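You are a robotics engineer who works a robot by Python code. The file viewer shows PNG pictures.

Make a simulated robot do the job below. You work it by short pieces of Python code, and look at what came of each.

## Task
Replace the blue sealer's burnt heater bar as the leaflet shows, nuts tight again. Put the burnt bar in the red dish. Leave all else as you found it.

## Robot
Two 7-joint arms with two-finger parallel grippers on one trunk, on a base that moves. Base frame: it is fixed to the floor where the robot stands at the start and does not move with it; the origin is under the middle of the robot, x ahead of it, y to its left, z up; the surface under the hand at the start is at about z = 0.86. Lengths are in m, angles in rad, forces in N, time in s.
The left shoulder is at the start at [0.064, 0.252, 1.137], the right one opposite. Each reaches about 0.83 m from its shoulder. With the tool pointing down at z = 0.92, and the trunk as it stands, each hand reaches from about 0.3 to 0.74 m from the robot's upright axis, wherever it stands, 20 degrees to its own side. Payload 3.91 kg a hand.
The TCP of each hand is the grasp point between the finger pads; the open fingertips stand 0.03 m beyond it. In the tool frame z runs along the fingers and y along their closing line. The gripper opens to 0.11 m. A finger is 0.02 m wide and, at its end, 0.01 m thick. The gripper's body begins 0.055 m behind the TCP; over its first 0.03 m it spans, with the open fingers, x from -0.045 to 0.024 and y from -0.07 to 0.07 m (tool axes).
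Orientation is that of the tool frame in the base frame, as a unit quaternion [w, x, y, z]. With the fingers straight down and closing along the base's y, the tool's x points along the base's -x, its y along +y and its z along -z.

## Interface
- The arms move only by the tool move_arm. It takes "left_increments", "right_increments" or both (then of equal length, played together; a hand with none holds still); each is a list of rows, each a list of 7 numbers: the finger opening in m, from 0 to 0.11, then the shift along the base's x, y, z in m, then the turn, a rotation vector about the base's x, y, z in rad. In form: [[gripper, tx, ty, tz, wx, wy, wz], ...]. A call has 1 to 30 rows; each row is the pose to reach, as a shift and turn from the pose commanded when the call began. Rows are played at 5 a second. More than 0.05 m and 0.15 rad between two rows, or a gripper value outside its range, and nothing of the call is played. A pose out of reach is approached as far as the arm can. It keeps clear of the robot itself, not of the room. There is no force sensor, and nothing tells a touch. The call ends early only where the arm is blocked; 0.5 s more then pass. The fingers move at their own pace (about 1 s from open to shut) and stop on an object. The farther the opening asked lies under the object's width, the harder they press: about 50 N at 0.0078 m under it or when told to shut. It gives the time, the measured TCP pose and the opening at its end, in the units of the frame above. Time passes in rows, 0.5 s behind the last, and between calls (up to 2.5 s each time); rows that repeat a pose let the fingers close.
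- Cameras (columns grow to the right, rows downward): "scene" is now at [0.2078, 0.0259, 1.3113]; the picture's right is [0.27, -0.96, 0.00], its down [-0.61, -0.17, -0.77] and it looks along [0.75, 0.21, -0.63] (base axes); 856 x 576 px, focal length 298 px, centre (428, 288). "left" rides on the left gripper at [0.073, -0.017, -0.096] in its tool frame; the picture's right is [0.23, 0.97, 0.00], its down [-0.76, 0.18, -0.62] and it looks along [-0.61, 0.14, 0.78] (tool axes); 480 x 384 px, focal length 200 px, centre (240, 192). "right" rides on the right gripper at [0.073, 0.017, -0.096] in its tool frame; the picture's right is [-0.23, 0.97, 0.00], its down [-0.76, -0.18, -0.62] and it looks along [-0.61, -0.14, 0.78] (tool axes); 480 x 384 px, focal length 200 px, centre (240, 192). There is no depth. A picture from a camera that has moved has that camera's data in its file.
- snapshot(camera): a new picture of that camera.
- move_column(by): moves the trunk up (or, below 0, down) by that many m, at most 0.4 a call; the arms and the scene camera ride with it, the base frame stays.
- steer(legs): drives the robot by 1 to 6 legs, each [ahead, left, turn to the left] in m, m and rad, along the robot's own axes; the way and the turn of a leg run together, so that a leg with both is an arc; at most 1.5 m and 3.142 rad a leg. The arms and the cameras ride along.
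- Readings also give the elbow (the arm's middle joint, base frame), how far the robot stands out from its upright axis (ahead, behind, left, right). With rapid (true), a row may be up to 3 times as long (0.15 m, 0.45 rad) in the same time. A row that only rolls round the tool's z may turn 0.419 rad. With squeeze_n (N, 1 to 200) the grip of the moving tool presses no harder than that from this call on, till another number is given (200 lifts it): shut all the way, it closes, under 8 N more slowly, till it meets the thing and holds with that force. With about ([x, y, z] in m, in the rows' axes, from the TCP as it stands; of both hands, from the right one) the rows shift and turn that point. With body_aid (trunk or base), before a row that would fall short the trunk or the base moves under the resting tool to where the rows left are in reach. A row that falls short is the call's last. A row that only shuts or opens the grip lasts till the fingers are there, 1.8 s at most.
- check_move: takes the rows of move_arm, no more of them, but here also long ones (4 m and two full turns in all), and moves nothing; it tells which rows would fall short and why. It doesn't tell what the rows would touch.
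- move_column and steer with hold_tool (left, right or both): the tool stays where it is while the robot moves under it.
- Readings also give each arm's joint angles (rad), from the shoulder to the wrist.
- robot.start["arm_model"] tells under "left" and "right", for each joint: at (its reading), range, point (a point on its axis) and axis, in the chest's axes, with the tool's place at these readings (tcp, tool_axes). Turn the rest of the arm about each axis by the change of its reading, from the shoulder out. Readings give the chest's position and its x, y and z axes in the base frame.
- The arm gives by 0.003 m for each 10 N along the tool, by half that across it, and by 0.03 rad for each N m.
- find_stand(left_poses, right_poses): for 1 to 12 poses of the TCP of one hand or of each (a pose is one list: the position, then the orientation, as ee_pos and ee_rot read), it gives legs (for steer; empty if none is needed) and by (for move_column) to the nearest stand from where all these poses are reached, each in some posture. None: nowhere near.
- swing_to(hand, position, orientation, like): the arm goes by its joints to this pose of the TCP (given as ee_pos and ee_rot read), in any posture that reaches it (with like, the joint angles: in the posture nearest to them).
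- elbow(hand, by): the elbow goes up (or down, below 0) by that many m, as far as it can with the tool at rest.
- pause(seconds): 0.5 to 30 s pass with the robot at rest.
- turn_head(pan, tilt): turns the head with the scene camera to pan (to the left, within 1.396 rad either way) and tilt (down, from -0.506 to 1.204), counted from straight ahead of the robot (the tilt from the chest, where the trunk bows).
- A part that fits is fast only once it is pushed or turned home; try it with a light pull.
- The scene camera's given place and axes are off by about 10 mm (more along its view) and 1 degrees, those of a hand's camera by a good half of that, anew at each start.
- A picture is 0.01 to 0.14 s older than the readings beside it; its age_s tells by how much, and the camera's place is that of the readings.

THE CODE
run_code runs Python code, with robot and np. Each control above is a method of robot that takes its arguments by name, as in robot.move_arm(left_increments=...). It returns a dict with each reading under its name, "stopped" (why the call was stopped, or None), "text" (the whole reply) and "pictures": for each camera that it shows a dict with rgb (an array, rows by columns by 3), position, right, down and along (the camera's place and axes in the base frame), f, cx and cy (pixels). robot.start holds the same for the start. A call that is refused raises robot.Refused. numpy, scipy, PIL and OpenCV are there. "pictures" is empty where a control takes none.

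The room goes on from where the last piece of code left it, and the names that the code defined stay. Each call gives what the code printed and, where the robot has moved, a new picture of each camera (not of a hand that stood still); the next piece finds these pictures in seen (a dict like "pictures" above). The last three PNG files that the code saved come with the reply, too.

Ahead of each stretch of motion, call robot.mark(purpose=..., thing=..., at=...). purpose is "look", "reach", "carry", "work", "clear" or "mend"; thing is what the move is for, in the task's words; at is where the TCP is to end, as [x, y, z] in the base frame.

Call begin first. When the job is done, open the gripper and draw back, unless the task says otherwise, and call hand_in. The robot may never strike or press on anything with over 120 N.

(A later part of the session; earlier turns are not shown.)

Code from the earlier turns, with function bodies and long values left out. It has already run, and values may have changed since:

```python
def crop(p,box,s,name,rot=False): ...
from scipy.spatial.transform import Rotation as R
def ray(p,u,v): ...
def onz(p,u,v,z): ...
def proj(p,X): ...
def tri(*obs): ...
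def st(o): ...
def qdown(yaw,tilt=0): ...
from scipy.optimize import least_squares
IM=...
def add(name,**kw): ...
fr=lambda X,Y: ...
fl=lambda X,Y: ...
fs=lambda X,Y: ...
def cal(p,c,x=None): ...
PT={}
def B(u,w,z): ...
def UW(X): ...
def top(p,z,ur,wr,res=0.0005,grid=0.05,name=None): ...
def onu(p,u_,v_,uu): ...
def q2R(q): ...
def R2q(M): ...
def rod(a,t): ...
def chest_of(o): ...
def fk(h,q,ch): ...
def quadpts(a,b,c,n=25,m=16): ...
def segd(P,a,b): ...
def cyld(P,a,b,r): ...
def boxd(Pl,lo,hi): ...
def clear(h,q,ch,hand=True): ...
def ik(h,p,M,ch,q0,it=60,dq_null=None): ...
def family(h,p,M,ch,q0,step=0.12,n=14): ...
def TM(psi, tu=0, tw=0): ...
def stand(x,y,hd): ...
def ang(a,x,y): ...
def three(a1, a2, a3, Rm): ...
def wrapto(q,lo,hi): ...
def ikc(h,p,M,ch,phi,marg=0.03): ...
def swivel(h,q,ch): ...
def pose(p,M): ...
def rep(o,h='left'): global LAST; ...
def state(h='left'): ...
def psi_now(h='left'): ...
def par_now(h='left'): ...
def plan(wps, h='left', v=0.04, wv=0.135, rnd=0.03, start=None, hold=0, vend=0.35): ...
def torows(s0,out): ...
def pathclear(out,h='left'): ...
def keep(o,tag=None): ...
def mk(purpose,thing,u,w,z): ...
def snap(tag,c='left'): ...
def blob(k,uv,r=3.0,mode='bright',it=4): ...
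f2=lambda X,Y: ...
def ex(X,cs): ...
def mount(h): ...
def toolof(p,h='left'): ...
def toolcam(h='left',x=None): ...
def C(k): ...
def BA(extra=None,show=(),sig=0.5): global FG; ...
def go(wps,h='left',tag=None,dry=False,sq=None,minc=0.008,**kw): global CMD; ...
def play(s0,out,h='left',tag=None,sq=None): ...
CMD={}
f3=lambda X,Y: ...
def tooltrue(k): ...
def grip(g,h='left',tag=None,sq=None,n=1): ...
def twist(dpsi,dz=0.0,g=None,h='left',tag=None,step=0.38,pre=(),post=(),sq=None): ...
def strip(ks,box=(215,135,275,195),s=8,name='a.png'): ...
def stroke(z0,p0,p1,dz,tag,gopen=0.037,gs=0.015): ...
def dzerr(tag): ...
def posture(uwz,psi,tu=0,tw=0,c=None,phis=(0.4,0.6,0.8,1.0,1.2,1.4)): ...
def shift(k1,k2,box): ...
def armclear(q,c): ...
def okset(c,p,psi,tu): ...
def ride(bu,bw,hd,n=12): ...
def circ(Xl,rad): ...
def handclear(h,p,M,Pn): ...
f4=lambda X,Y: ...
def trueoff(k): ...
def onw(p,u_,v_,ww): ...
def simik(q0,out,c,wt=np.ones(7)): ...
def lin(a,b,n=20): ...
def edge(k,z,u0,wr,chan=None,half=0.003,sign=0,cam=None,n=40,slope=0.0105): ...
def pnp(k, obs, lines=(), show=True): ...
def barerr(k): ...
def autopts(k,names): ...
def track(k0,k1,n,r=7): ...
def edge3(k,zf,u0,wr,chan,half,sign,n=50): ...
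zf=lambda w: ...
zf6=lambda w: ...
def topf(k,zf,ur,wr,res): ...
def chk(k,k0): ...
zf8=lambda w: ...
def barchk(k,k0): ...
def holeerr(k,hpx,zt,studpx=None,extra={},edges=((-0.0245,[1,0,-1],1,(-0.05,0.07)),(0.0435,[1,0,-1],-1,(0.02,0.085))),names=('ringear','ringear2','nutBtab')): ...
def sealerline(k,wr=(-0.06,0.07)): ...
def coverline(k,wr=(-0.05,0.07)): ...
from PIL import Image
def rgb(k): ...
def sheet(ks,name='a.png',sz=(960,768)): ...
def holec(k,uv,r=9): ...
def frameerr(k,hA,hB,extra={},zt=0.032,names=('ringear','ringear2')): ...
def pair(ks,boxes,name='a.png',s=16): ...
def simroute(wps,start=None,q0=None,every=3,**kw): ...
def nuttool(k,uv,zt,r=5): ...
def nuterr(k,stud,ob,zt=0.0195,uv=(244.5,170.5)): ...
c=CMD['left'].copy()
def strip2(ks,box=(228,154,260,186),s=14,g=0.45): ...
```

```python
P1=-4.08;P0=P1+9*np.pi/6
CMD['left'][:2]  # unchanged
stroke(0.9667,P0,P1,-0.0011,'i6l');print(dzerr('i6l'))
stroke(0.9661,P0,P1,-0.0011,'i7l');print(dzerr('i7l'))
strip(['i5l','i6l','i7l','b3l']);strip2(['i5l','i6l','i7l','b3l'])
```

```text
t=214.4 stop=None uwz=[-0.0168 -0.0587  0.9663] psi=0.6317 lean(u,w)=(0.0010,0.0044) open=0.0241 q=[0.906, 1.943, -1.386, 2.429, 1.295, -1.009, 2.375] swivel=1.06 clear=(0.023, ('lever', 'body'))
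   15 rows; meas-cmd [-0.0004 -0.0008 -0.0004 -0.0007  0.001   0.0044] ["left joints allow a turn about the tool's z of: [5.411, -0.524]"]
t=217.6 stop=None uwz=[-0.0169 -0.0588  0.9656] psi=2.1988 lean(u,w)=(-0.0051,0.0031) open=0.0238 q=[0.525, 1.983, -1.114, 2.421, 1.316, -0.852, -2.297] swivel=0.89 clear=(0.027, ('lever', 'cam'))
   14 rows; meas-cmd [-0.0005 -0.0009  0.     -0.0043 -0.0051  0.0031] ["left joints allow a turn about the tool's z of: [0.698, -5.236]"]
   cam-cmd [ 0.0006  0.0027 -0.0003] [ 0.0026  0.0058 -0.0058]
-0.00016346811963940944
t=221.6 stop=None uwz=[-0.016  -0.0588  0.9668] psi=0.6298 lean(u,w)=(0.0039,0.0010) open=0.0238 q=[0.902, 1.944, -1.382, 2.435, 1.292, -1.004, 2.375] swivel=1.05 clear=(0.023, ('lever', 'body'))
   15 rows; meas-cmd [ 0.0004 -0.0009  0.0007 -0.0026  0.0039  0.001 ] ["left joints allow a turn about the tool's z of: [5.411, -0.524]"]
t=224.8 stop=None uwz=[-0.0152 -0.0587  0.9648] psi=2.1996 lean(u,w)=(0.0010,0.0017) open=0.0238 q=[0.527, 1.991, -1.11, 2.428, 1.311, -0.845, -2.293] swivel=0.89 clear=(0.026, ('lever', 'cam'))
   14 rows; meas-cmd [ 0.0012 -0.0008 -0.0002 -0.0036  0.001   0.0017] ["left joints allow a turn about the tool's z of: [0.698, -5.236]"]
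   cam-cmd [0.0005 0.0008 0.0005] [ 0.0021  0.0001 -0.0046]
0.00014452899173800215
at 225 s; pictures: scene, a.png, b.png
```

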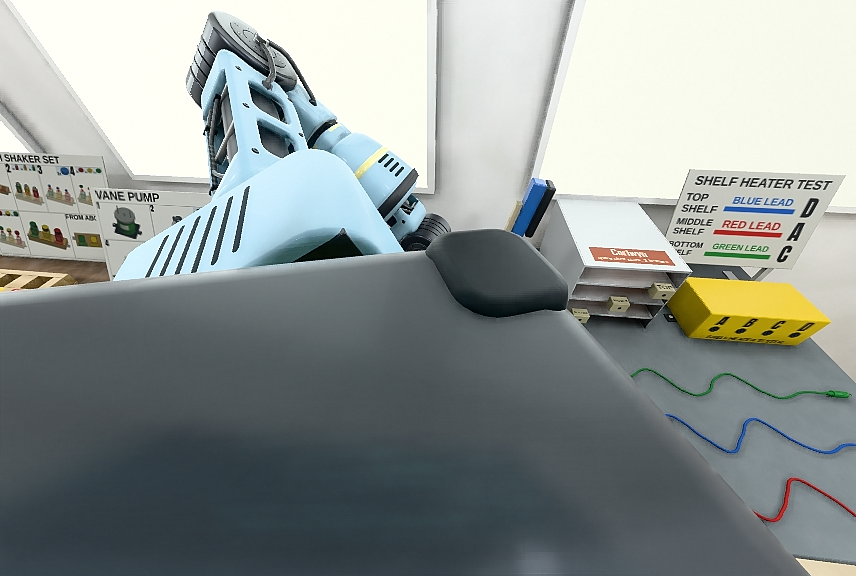

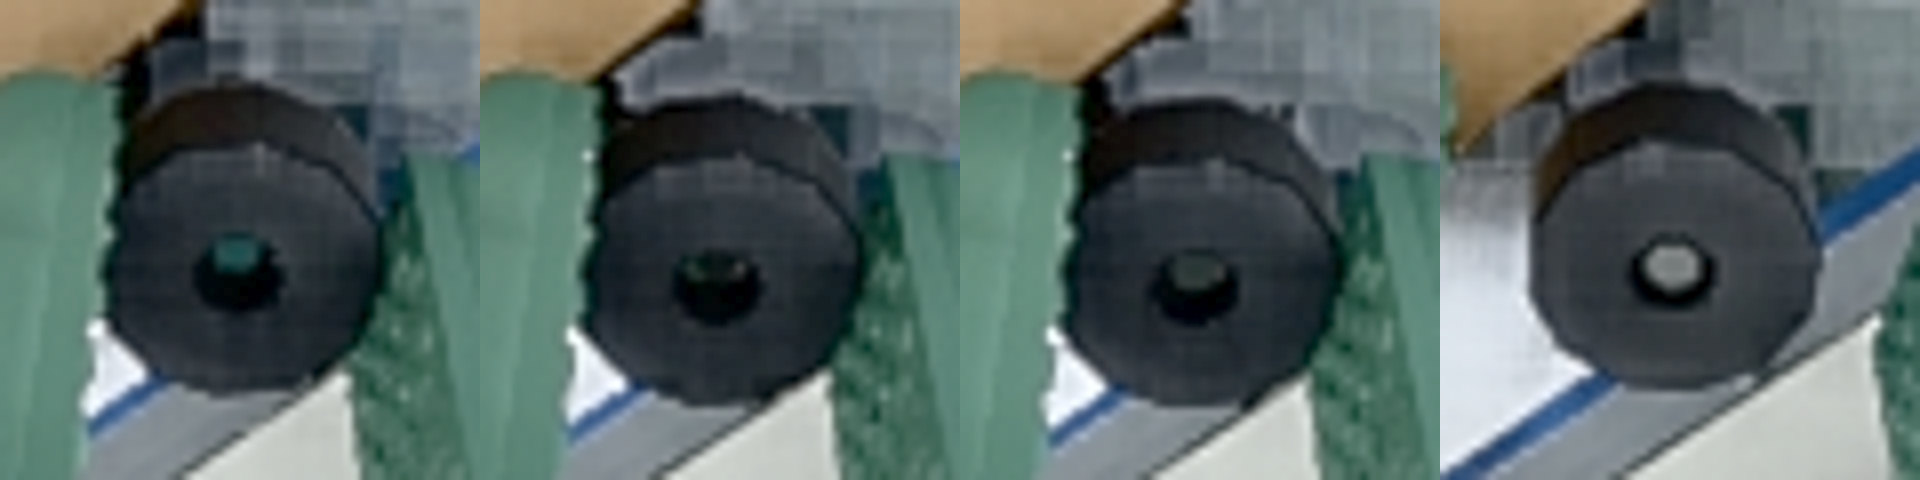

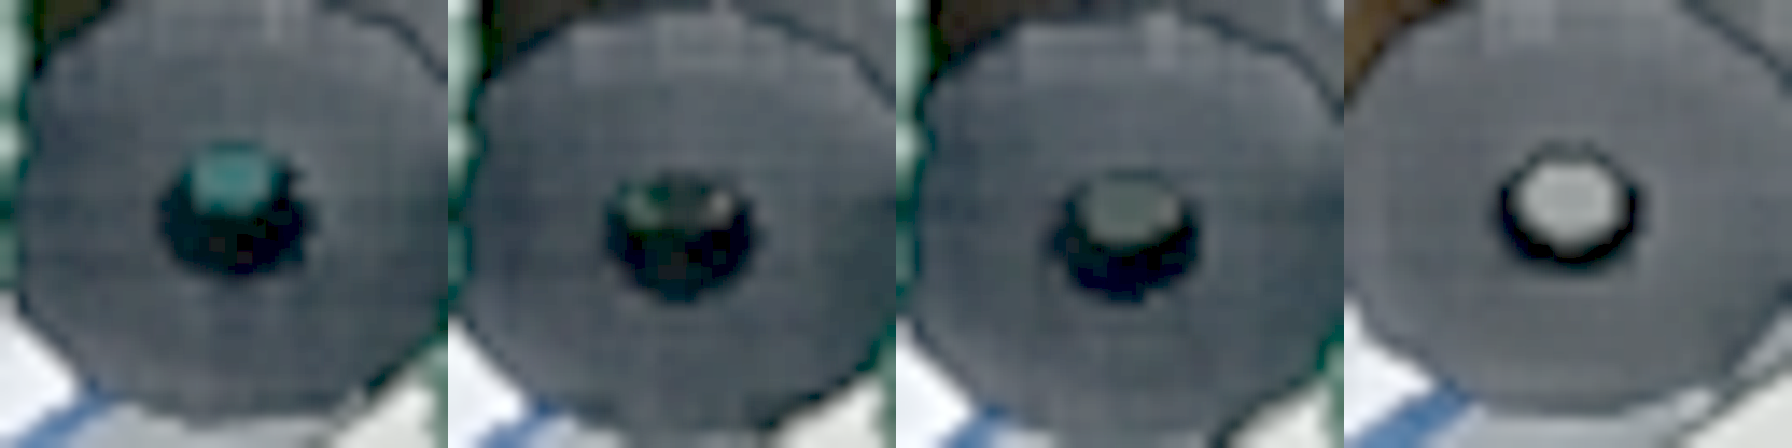

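```python
stroke(0.9664,P0,P1,-0.0007,'i8l');print(dzerr('i8l'))
stroke(0.9661,P0,P1,-0.0007,'i9l');print(dzerr('i9l'))
strip(['i7l','i8l','i9l','b3l']);strip2(['i7l','i8l','i9l','b3l'])
```

```text
t=228.8 stop=None uwz=[-0.0155 -0.0582  0.9651] psi=0.6298 lean(u,w)=(0.0034,0.0029) open=0.0238 q=[0.922, 1.946, -1.396, 2.433, 1.295, -1.009, 2.368] swivel=1.06 clear=(0.022, ('lever', 'body'))
   15 rows; meas-cmd [ 0.0009 -0.0003 -0.0013 -0.0026  0.0034  0.0029] ["left joints allow a turn about the tool's z of: [5.411, -0.524]"]
t=232.2 stop=None uwz=[-0.0175 -0.057   0.9666] psi=2.1952 lean(u,w)=(0.0007,0.0089) open=0.0228 q=[0.536, 1.986, -1.117, 2.429, 1.306, -0.859, -2.29] swivel=0.89 clear=(0.027, ('lever', 'cam'))
   14 rows; meas-cmd [-0.0011  0.0009  0.0009 -0.008   0.0007  0.0089] ["left joints allow a turn about the tool's z of: [0.698, -5.236]"]
   cam-cmd [-0.0005  0.0023 -0.001 ] [ 0.0095  0.0006 -0.007 ]
-3.6818468565291695e-05
t=236.2 stop=None uwz=[-0.0164 -0.0585  0.9674] psi=0.6298 lean(u,w)=(0.0029,0.0048) open=0.0228 q=[0.925, 1.937, -1.405, 2.429, 1.29, -1.014, 2.375] swivel=1.07 clear=(0.022, ('lever', 'body'))
   15 rows; meas-cmd [ 0.     -0.0006  0.0013 -0.0026  0.0029  0.0048] ["left joints allow a turn about the tool's z of: [5.411, -0.524]"]
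t=239.4 stop=None uwz=[-0.0181 -0.0576  0.9662] psi=2.2015 lean(u,w)=(0.0014,0.0062) open=0.0225 q=[0.552, 1.981, -1.129, 2.429, 1.3, -0.864, -2.283] swivel=0.90 clear=(0.027, ('lever', 'cam'))
   14 rows; meas-cmd [-0.0017  0.0003  0.0008 -0.0017  0.0014  0.0062] ["left joints allow a turn about the tool's z of: [0.698, -5.236]"]
   cam-cmd [0.0004 0.0014 0.0007] [ 0.0066 -0.0008 -0.0009]
0.0007599891080122267
at 239 s; pictures: scene, a.png, b.png
```

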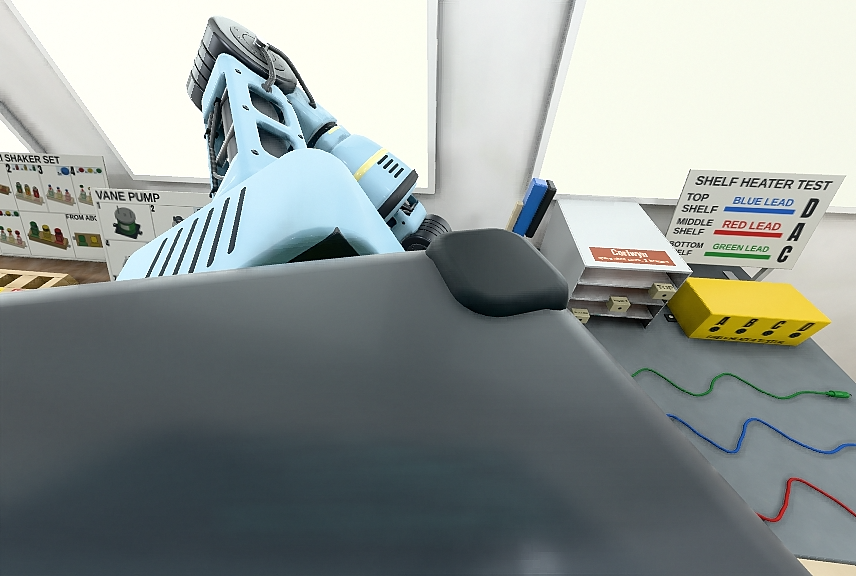

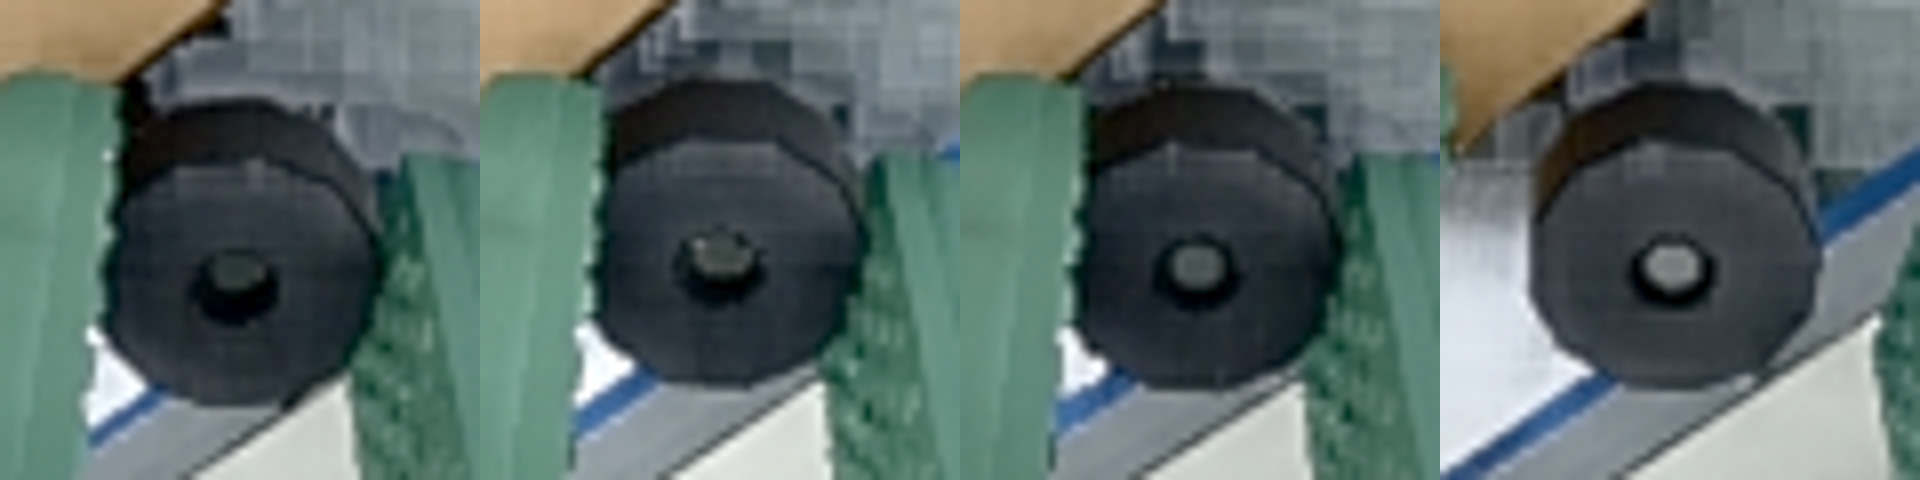

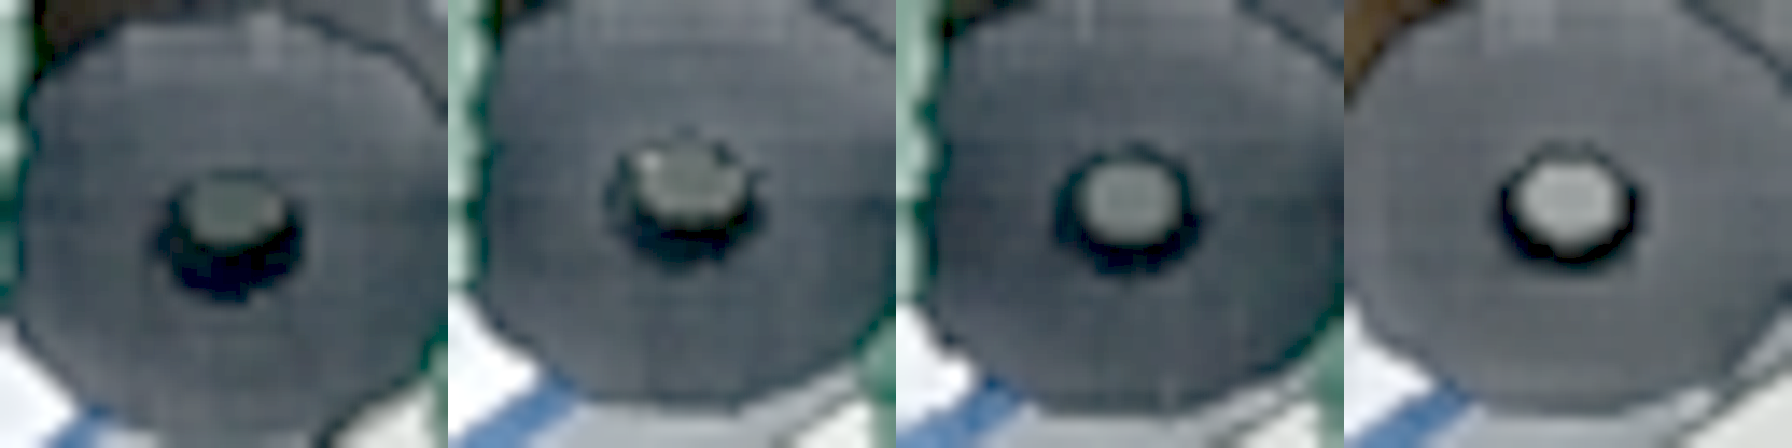

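```python
def lag(tag):
    t,Mt=toolof(IM[tag][1]);a=R.from_matrix(Mt@TM(*CMD['left'][3:6]).T).as_rotvec()[2]
    e=(par_now()[3]-CMD['left'][3]+np.pi)%(2*np.pi)-np.pi;return (a+e)/2
twist(P0-CMD['left'][3],0.9658-CMD['left'][2],g=0.037,pre=[0.037],post=[0.015],step=0.41,tag='j0l')
twist(-1.35,-0.0003,tag='j1l',step=0.3);print('lag',lag('j1l'),dzerr('j1l'))
strip(['j0l','j1l','b4l','a5l']);strip2(['j0l','j1l','b4l','a5l'])
```

```text
t=243.3 stop=None uwz=[-0.016  -0.0574  0.9671] psi=0.6298 lean(u,w)=(0.0010,0.0044) open=0.0229 q=[0.909, 1.937, -1.395, 2.426, 1.292, -1.009, 2.375] swivel=1.06 clear=(0.023, ('lever', 'body'))
   15 rows; meas-cmd [ 0.0004  0.0005  0.0013 -0.0026  0.001   0.0044] ["left joints allow a turn about the tool's z of: [5.411, -0.524]"]
   cam-cmd [ 0.0018  0.001  -0.0003] [ 0.0057 -0.0032 -0.0008]
t=245.1 stop=None uwz=[-0.0161 -0.0576  0.9669] psi=-0.7192 lean(u,w)=(0.0045,0.0001) open=0.0224 q=[0.834, 1.951, -1.337, 2.433, 1.29, -0.97, 1.037] swivel=1.02 clear=(0.031, ('leaf', 'cam'))
   7 rows; meas-cmd [ 0.0003  0.0003  0.0014 -0.0016  0.0045  0.0001] ["left joints allow a turn about the tool's z of: [5.934, -1.92]"]
   cam-cmd [ 0.0021  0.0002 -0.0002] [-0.0016 -0.0054 -0.0007]
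lag -0.0011547204365689291 0.0006102285177949085
at 245 s; pictures: scene, left, a.png, b.png
```

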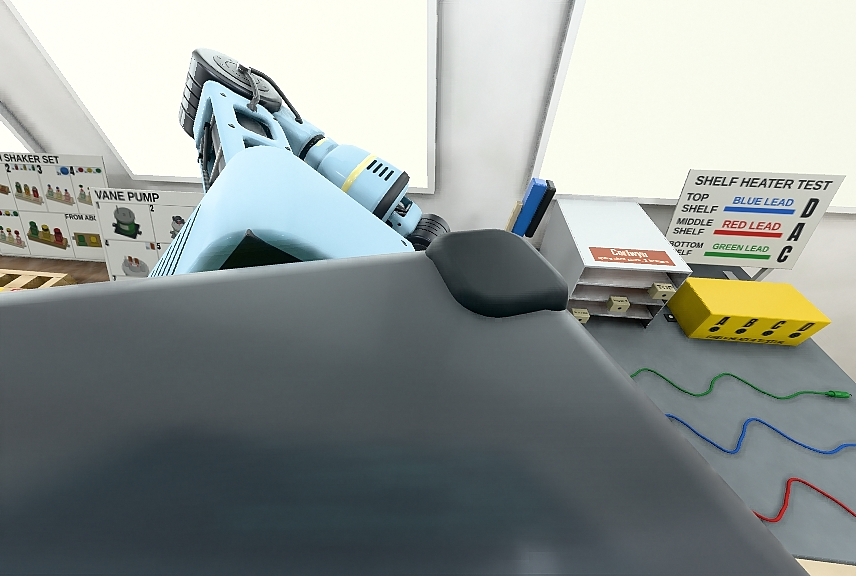

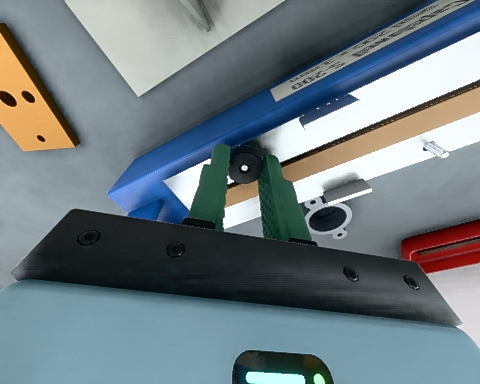

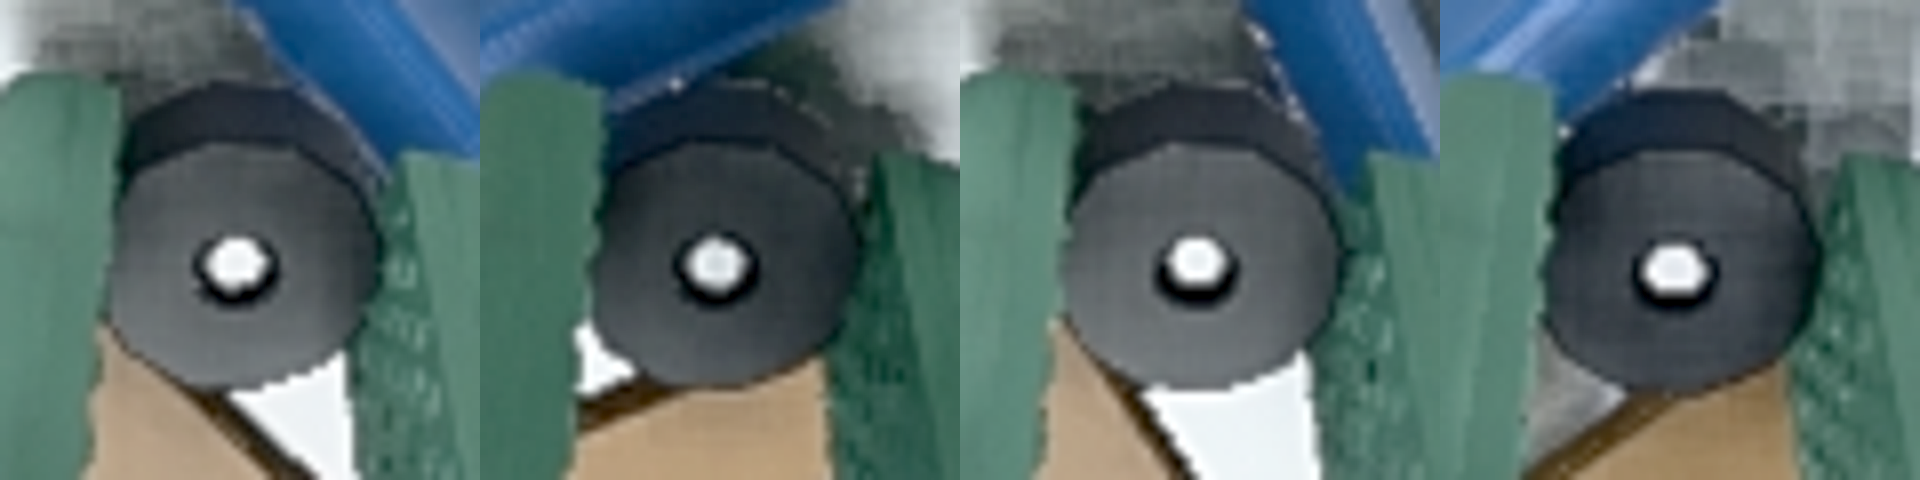

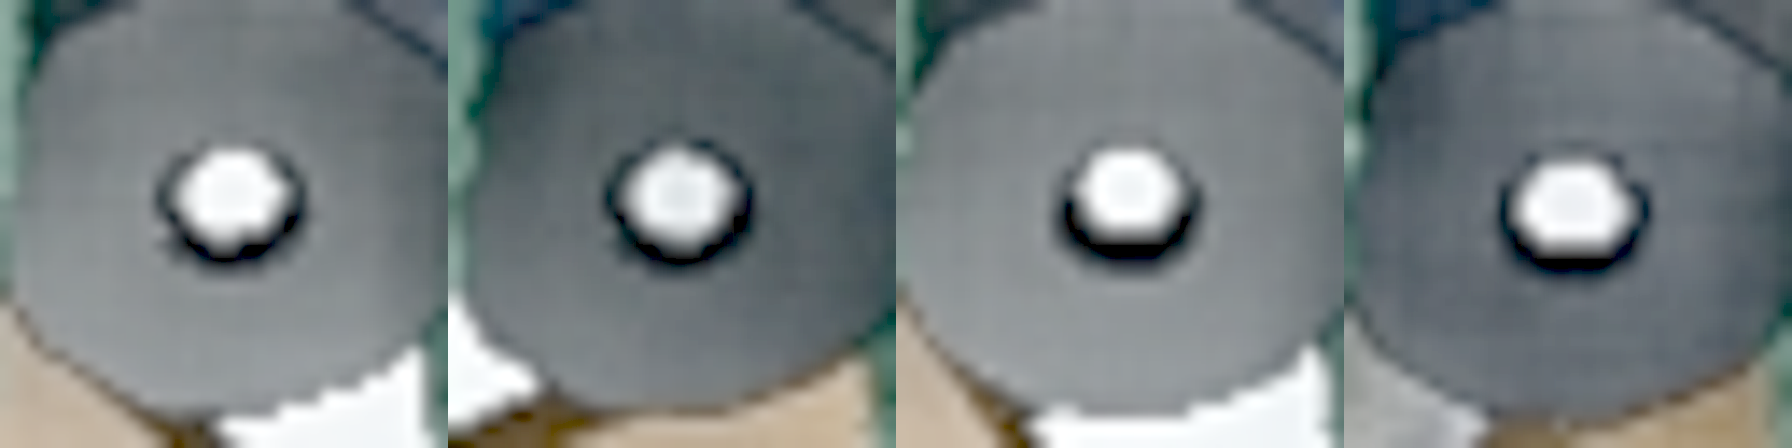

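```python
twist(-0.75,-0.0001,tag='j2l',step=0.25);print('lag',lag('j2l'),dzerr('j2l'))
strip(['j1l','j2l','b3l','a5l']);strip2(['j1l','j2l','b3l','a5l'])
```

```text
t=246.6 stop=None uwz=[-0.0161 -0.0578  0.9668] psi=-1.4695 lean(u,w)=(0.0028,-0.0029) open=0.0229 q=[0.775, 1.955, -1.295, 2.429, 1.297, -0.946, 0.291] swivel=1.00 clear=(0.047, ('lever', 'body'))
   5 rows; meas-cmd [ 0.0003  0.0001  0.0014 -0.0019  0.0028 -0.0029] ["left joints allow a turn about the tool's z of: [3.316, -2.793]"]
   cam-cmd [ 0.0016 -0.0003  0.0003] [-0.0039 -0.0037 -0.004 ]
lag -0.0029599603552908503 0.0008434857882688718
at 247 s; pictures: scene, left, a.png, b.png
```

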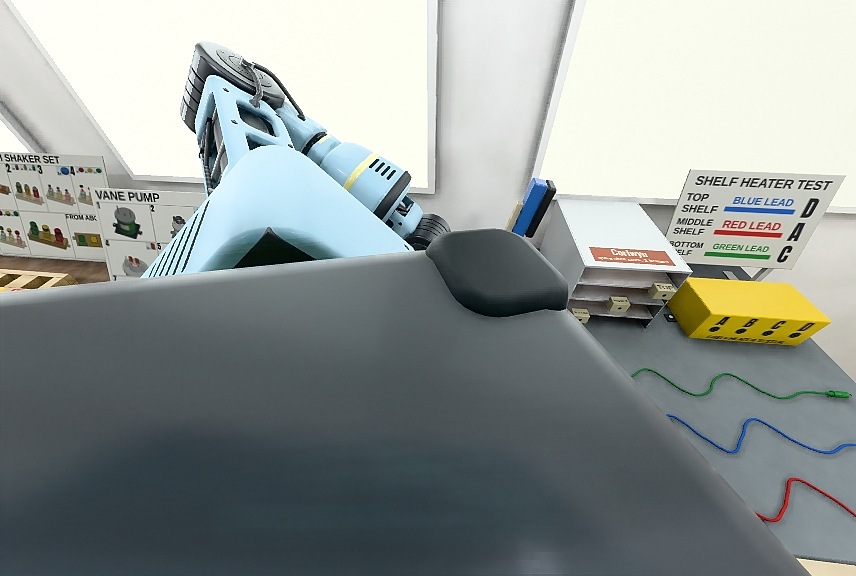

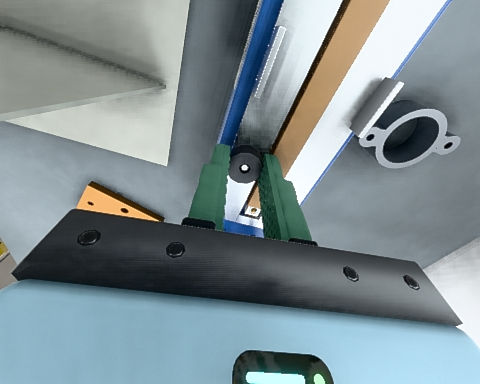

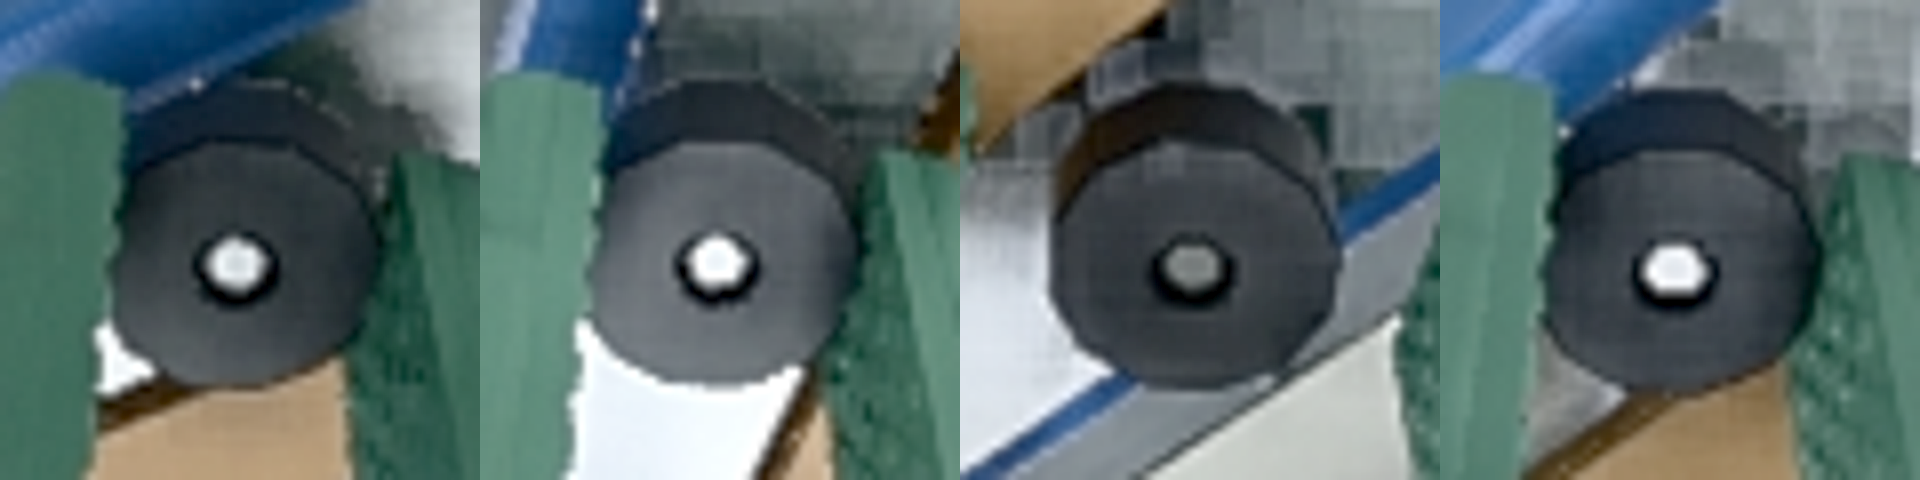

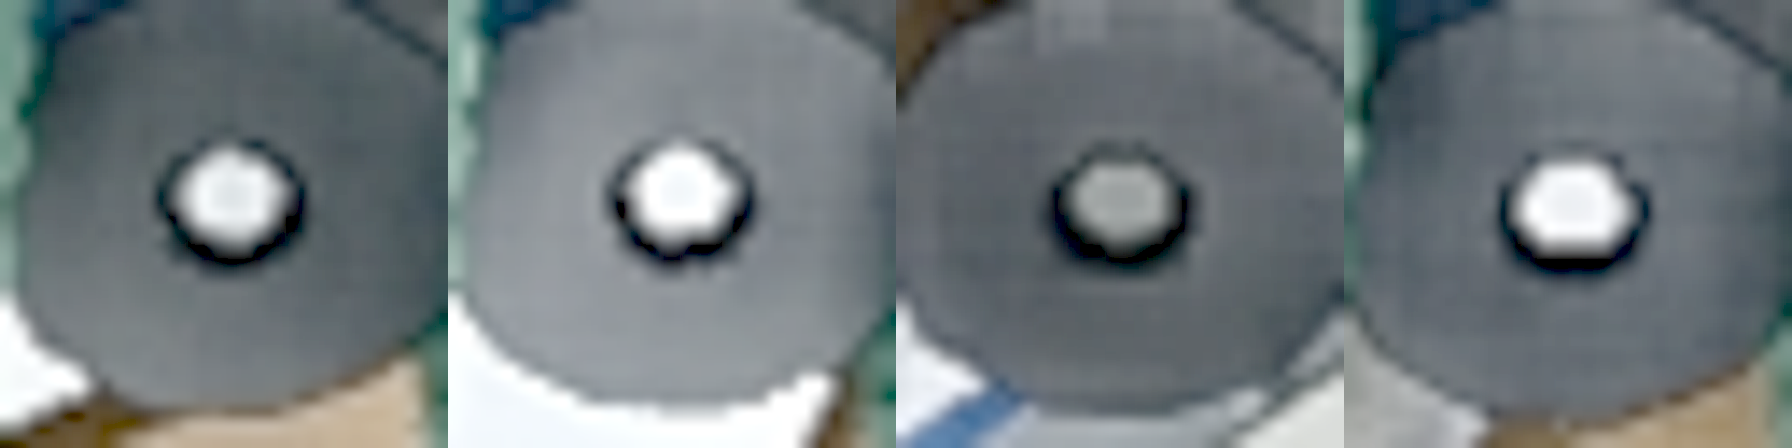

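```python
twist(-0.78,-0.0001,tag='j3l',step=0.25);print('lag',lag('j3l'),dzerr('j3l'))
strip(['j1l','j2l','j3l','a5l']);strip2(['j1l','j2l','j3l','a5l'])
```

```text
t=251.5 stop=None uwz=[-0.0162 -0.0584  0.9653] psi=-2.2397 lean(u,w)=(0.0011,0.0026) open=0.0234 q=[0.686, 1.963, -1.227, 2.429, 1.3, -0.915, -0.466] swivel=0.96 clear=(0.03, ('lever', 'body'))
   5 rows; meas-cmd [ 0.0002 -0.0005  0.      0.0079  0.0011  0.0026] ["left joints allow a turn about the tool's z of: [2.618, -3.491]"]
   cam-cmd [0.0009 0.     0.0003] [ 0.0006 -0.0009  0.0082]
lag 0.008045931851870285 0.00016859618414333255
at 251 s; pictures: scene, left, a.png, b.png
```

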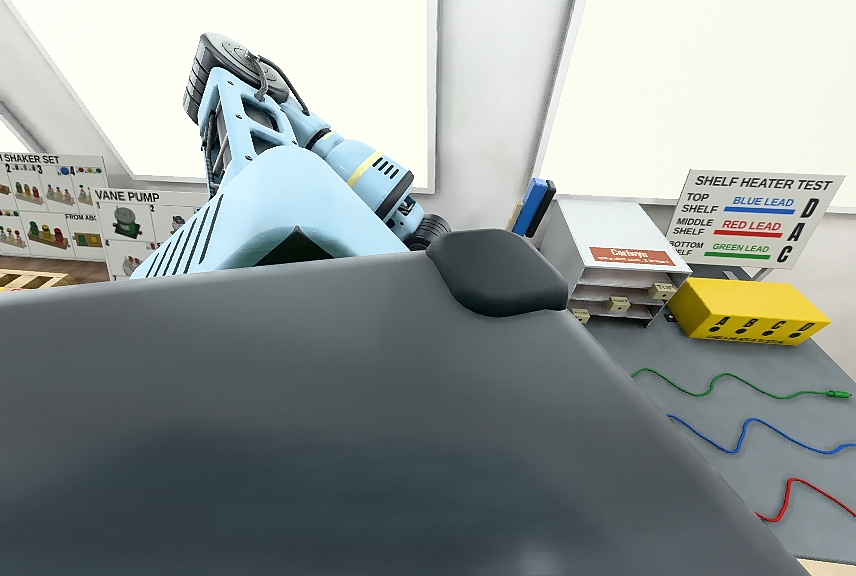

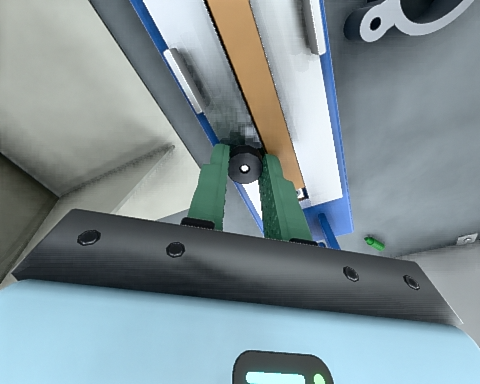

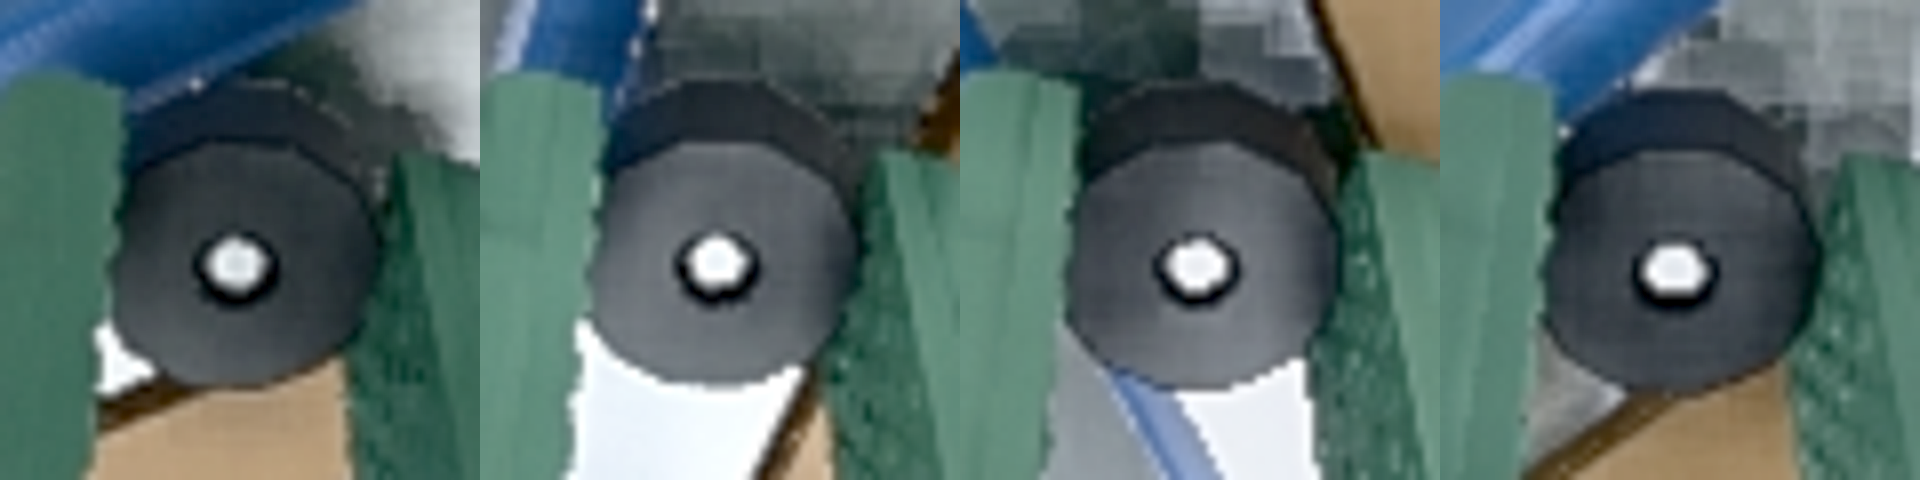

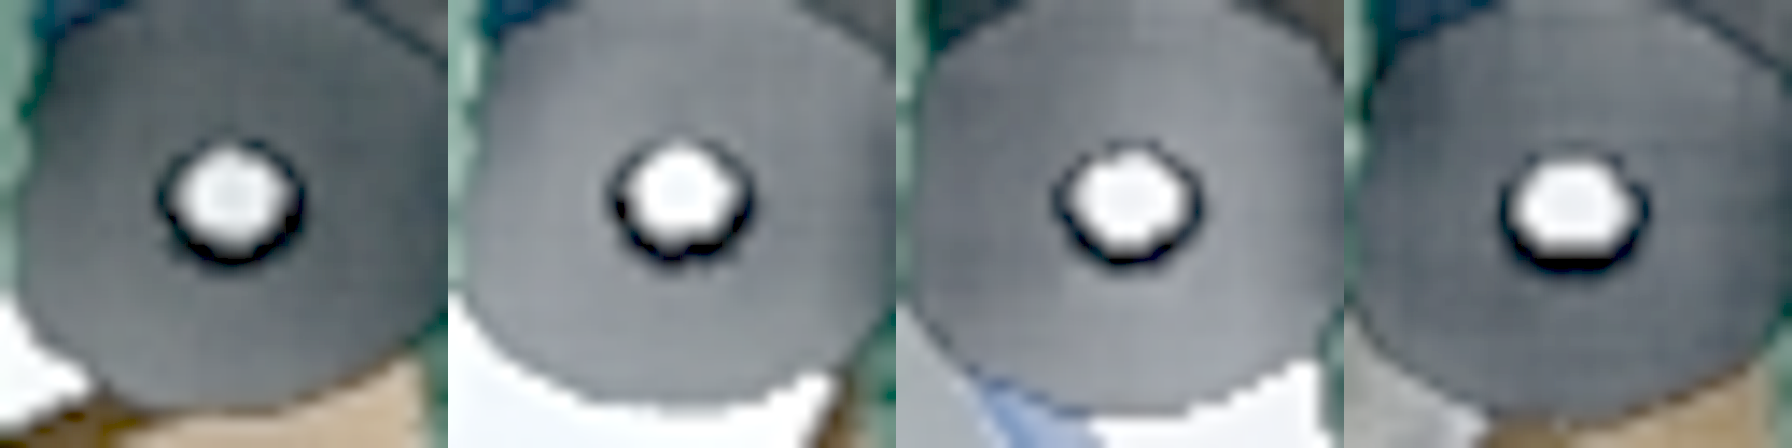

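```python
from scipy.ndimage import map_coordinates
def nutwarp(k,zt=0.0205,half=0.017,n=400):
    tc=toolcam();xs=np.linspace(half,-half,n);ys=np.linspace(-half,half,n);X,Y=np.meshgrid(xs,ys,indexing='ij')
    P=np.stack([X.ravel(),Y.ravel(),np.full(X.size,zt)],1);d=P-tc['position']
    z=d@tc['along'];u=tc['cx']+tc['f']*(d@tc['right'])/z;v=tc['cy']+tc['f']*(d@tc['down'])/z
    im=rgb(k).astype(float);o=np.stack([map_coordinates(im[...,c],[v-.5,u-.5],order=3) for c in range(3)],1).reshape(n,n,3)
    return np.clip(o,0,255)
def nutphase(k,zt=0.0205):
    tc=toolcam();im=np.log(rgb(k).astype(float).mean(2)+8)
    def samp(x,y):
        d=np.stack([x,y,np.full(x.shape,zt)],-1)-tc['position'];z=d@tc['along']
        return map_coordinates(im,[tc['cy']+tc['f']*(d@tc['down'])/z-.5,tc['cx']+tc['f']*(d@tc['right'])/z-.5],order=3)
    th=np.radians(np.r_[np.arange(-52,53,2),np.arange(130,231,2)]);rr=np.linspace(0.0098,0.0148,101);E=[]
    for t in th:
        g=np.abs(np.gradient(samp(rr*np.cos(t),rr*np.sin(t))));i=np.argmax(g);lo,hi=max(i-10,0),min(i+11,101);w_=np.clip(g[lo:hi]-0.5*g[i],0,None);r=(w_*rr[lo:hi]).sum()/w_.sum();E.append([r*np.cos(t),r*np.sin(t)])
    E=np.array(E);best=None
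    def f(x):
        d=E-x[:2];a=np.arctan2(d[:,1],d[:,0]);r=np.hypot(*d.T);da=(a-x[3]+np.pi/12)%(np.pi/6)-np.pi/12
        return (r*np.cos(da)-x[2]-x[4]*np.cos(2*a)-x[5]*np.sin(2*a))/0.0001
    for p0 in np.radians(np.arange(-15,15,5)):
        s=least_squares(f,[0,0,0.012,p0,0,0],x_scale=[1e-3]*3+[.1,1e-3,1e-3],loss='soft_l1')
        if best is None or s.cost<best.cost: best=s
    ph=(np.degrees(best.x[3])+15)%30-15
    return round(ph,1),np.round(best.x[:3],4),round(best.cost,1)
ks=['j0l','j1l','j2l','j3l']
for k in ks+['i9l','i7l','a5l','b3l','b4l']: print(k,nutphase(k))
def nutsheet(ks): Image.fromarray(np.hstack([(255*(nutwarp(k)/255)**0.6).astype(np.uint8) for k in ks])).save('a.png')
nutsheet(ks)
```

```text
j0l (np.float64(-6.4), array([-0.    , -0.    ,  0.0123]), np.float64(283.3))
j1l (np.float64(-6.1), array([-0.    ,  0.0001,  0.012 ]), np.float64(230.4))
j2l (np.float64(-10.4), array([ 0.0003, -0.0002,  0.012 ]), np.float64(166.1))
j3l (np.float64(14.4), array([-0.0001, -0.    ,  0.0121]), np.float64(147.0))
i9l (np.float64(-8.3), array([-0.0001,  0.    ,  0.012 ]), np.float64(106.2))
i7l (np.float64(7.6), array([-0.0017,  0.0005,  0.0122]), np.float64(347.9))
a5l (np.float64(-9.7), array([-0.0007, -0.    ,  0.0121]), np.float64(163.4))
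b3l (np.float64(-5.0), array([-0.0002,  0.    ,  0.0123]), np.float64(227.6))
b4l (np.float64(-8.1), array([-0.0002, -0.0002,  0.0122]), np.float64(162.2))
at 251 s; pictures: a.png
```

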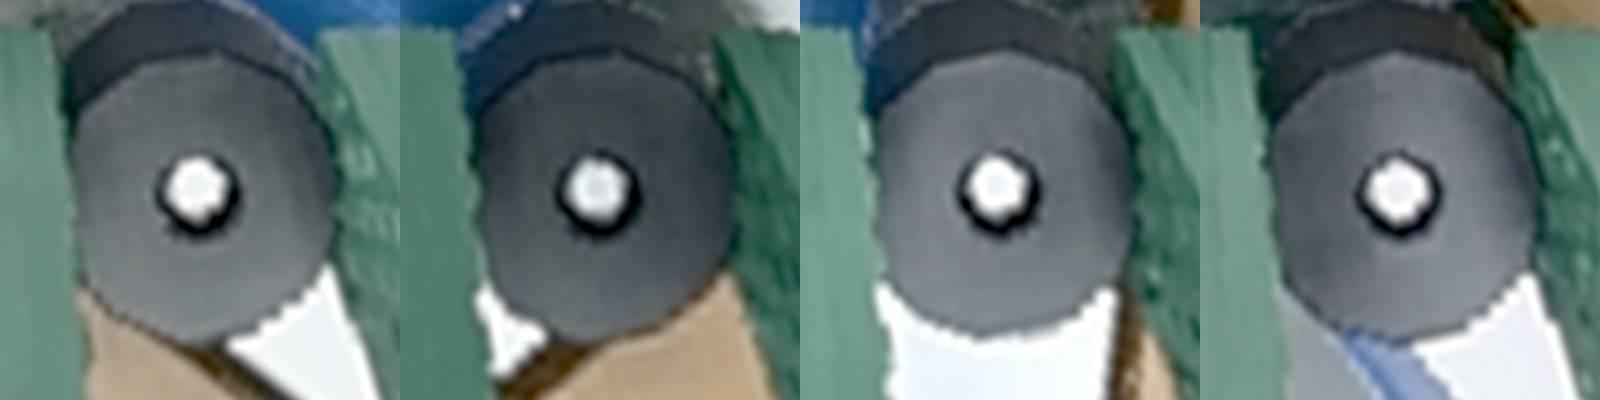

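```python
twist(-0.26,0,tag='j4l',step=0.15);print('lag',lag('j4l'),dzerr('j4l'),nutphase('j4l'))
nutsheet(['j2l','j3l','j4l']);strip2(['j2l','j3l','j4l','a5l'])
```

```text
t=252.5 stop=None uwz=[-0.0162 -0.0583  0.9653] psi=-2.4965 lean(u,w)=(-0.0024,0.0014) open=0.0234 q=[0.696, 1.974, -1.23, 2.435, 1.304, -0.908, -0.728] swivel=0.95 clear=(0.022, ('lever', 'body'))
   4 rows; meas-cmd [ 0.0002 -0.0004  0.      0.0111 -0.0024  0.0014] ["left joints allow a turn about the tool's z of: [2.269, -3.84]"]
   cam-cmd [-0.     -0.0002  0.0006] [-0.0005  0.0009  0.0097]
lag 0.010379477226426154 0.0002832520868133459 (np.float64(13.9), array([-0.0001, -0.    ,  0.0121]), np.float64(55.5))
at 252 s; pictures: scene, left, a.png, b.png
```

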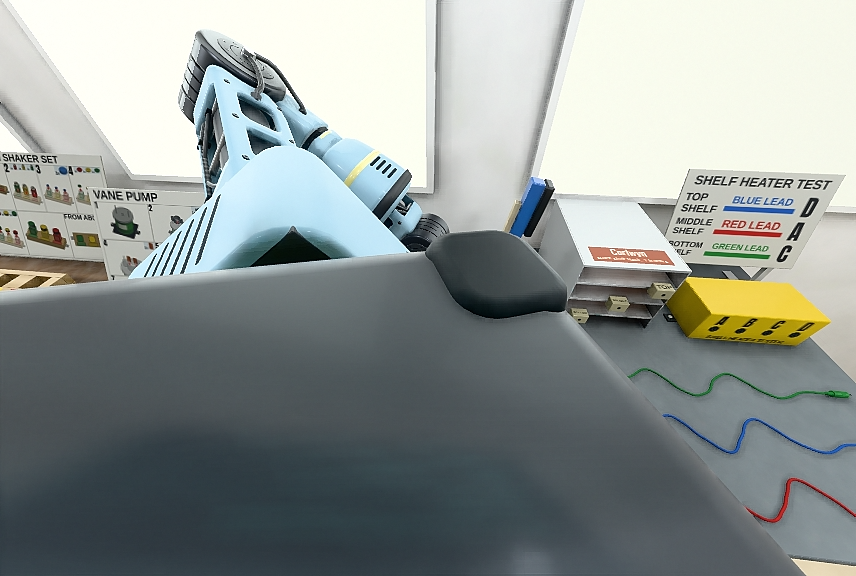

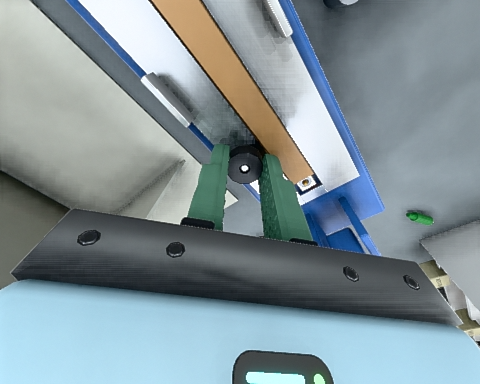

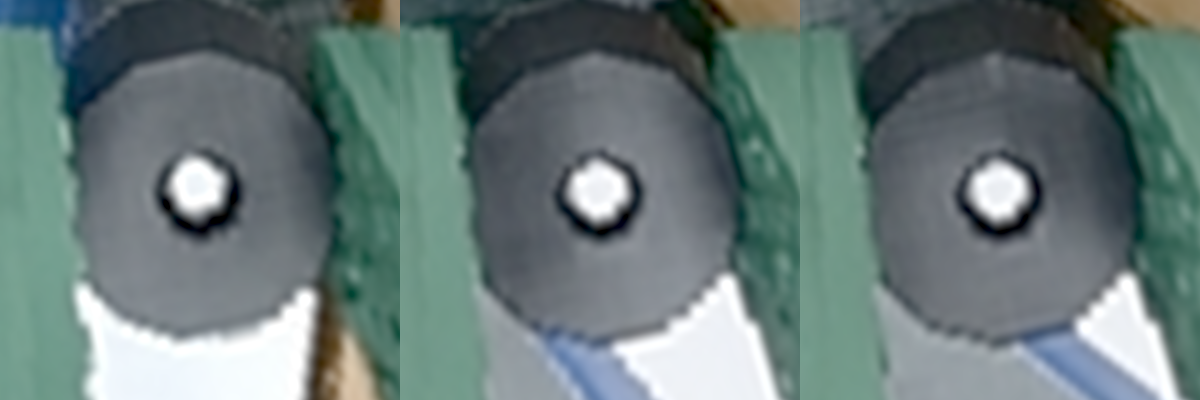

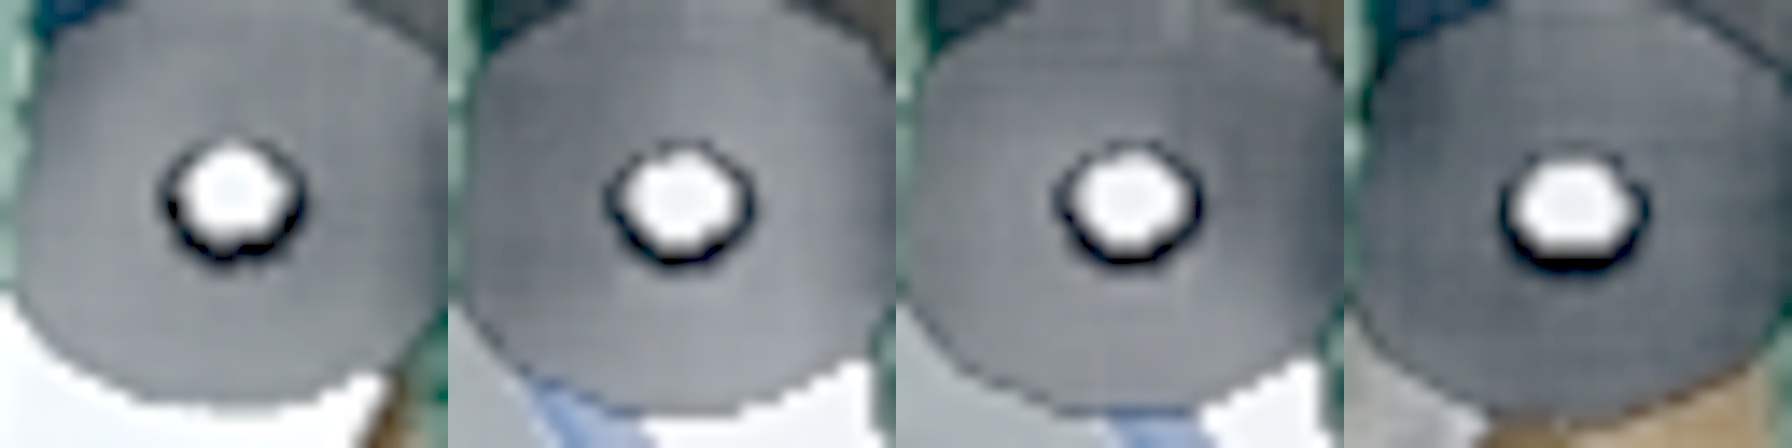

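```python
twist(-0.3,0,tag='j5l',step=0.15);print('lag',lag('j5l'),dzerr('j5l'),nutphase('j5l'))
nutsheet(['j3l','j4l','j5l']);strip2(['j3l','j4l','j5l','a5l'])
```

```text
t=253.7 stop=None uwz=[-0.0146 -0.0572  0.9671] psi=-2.8062 lean(u,w)=(0.0002,-0.0020) open=0.0246 q=[0.658, 1.983, -1.203, 2.435, 1.307, -0.888, -1.037] swivel=0.93 clear=(0.024, ('lever', 'body'))
   4 rows; meas-cmd [ 0.0018  0.0007  0.0018  0.0015  0.0002 -0.002 ] ["left joints allow a turn about the tool's z of: [1.92, -4.014]"]
   cam-cmd [0.0013 0.0015 0.0012] [-0.0022  0.0002 -0.0015]
lag -3.598866998837222e-05 0.001509214958760774 (np.float64(0.8), array([-0.0005, -0.0003,  0.0122]), np.float64(280.4))
at 254 s; pictures: scene, left, a.png, b.png
```

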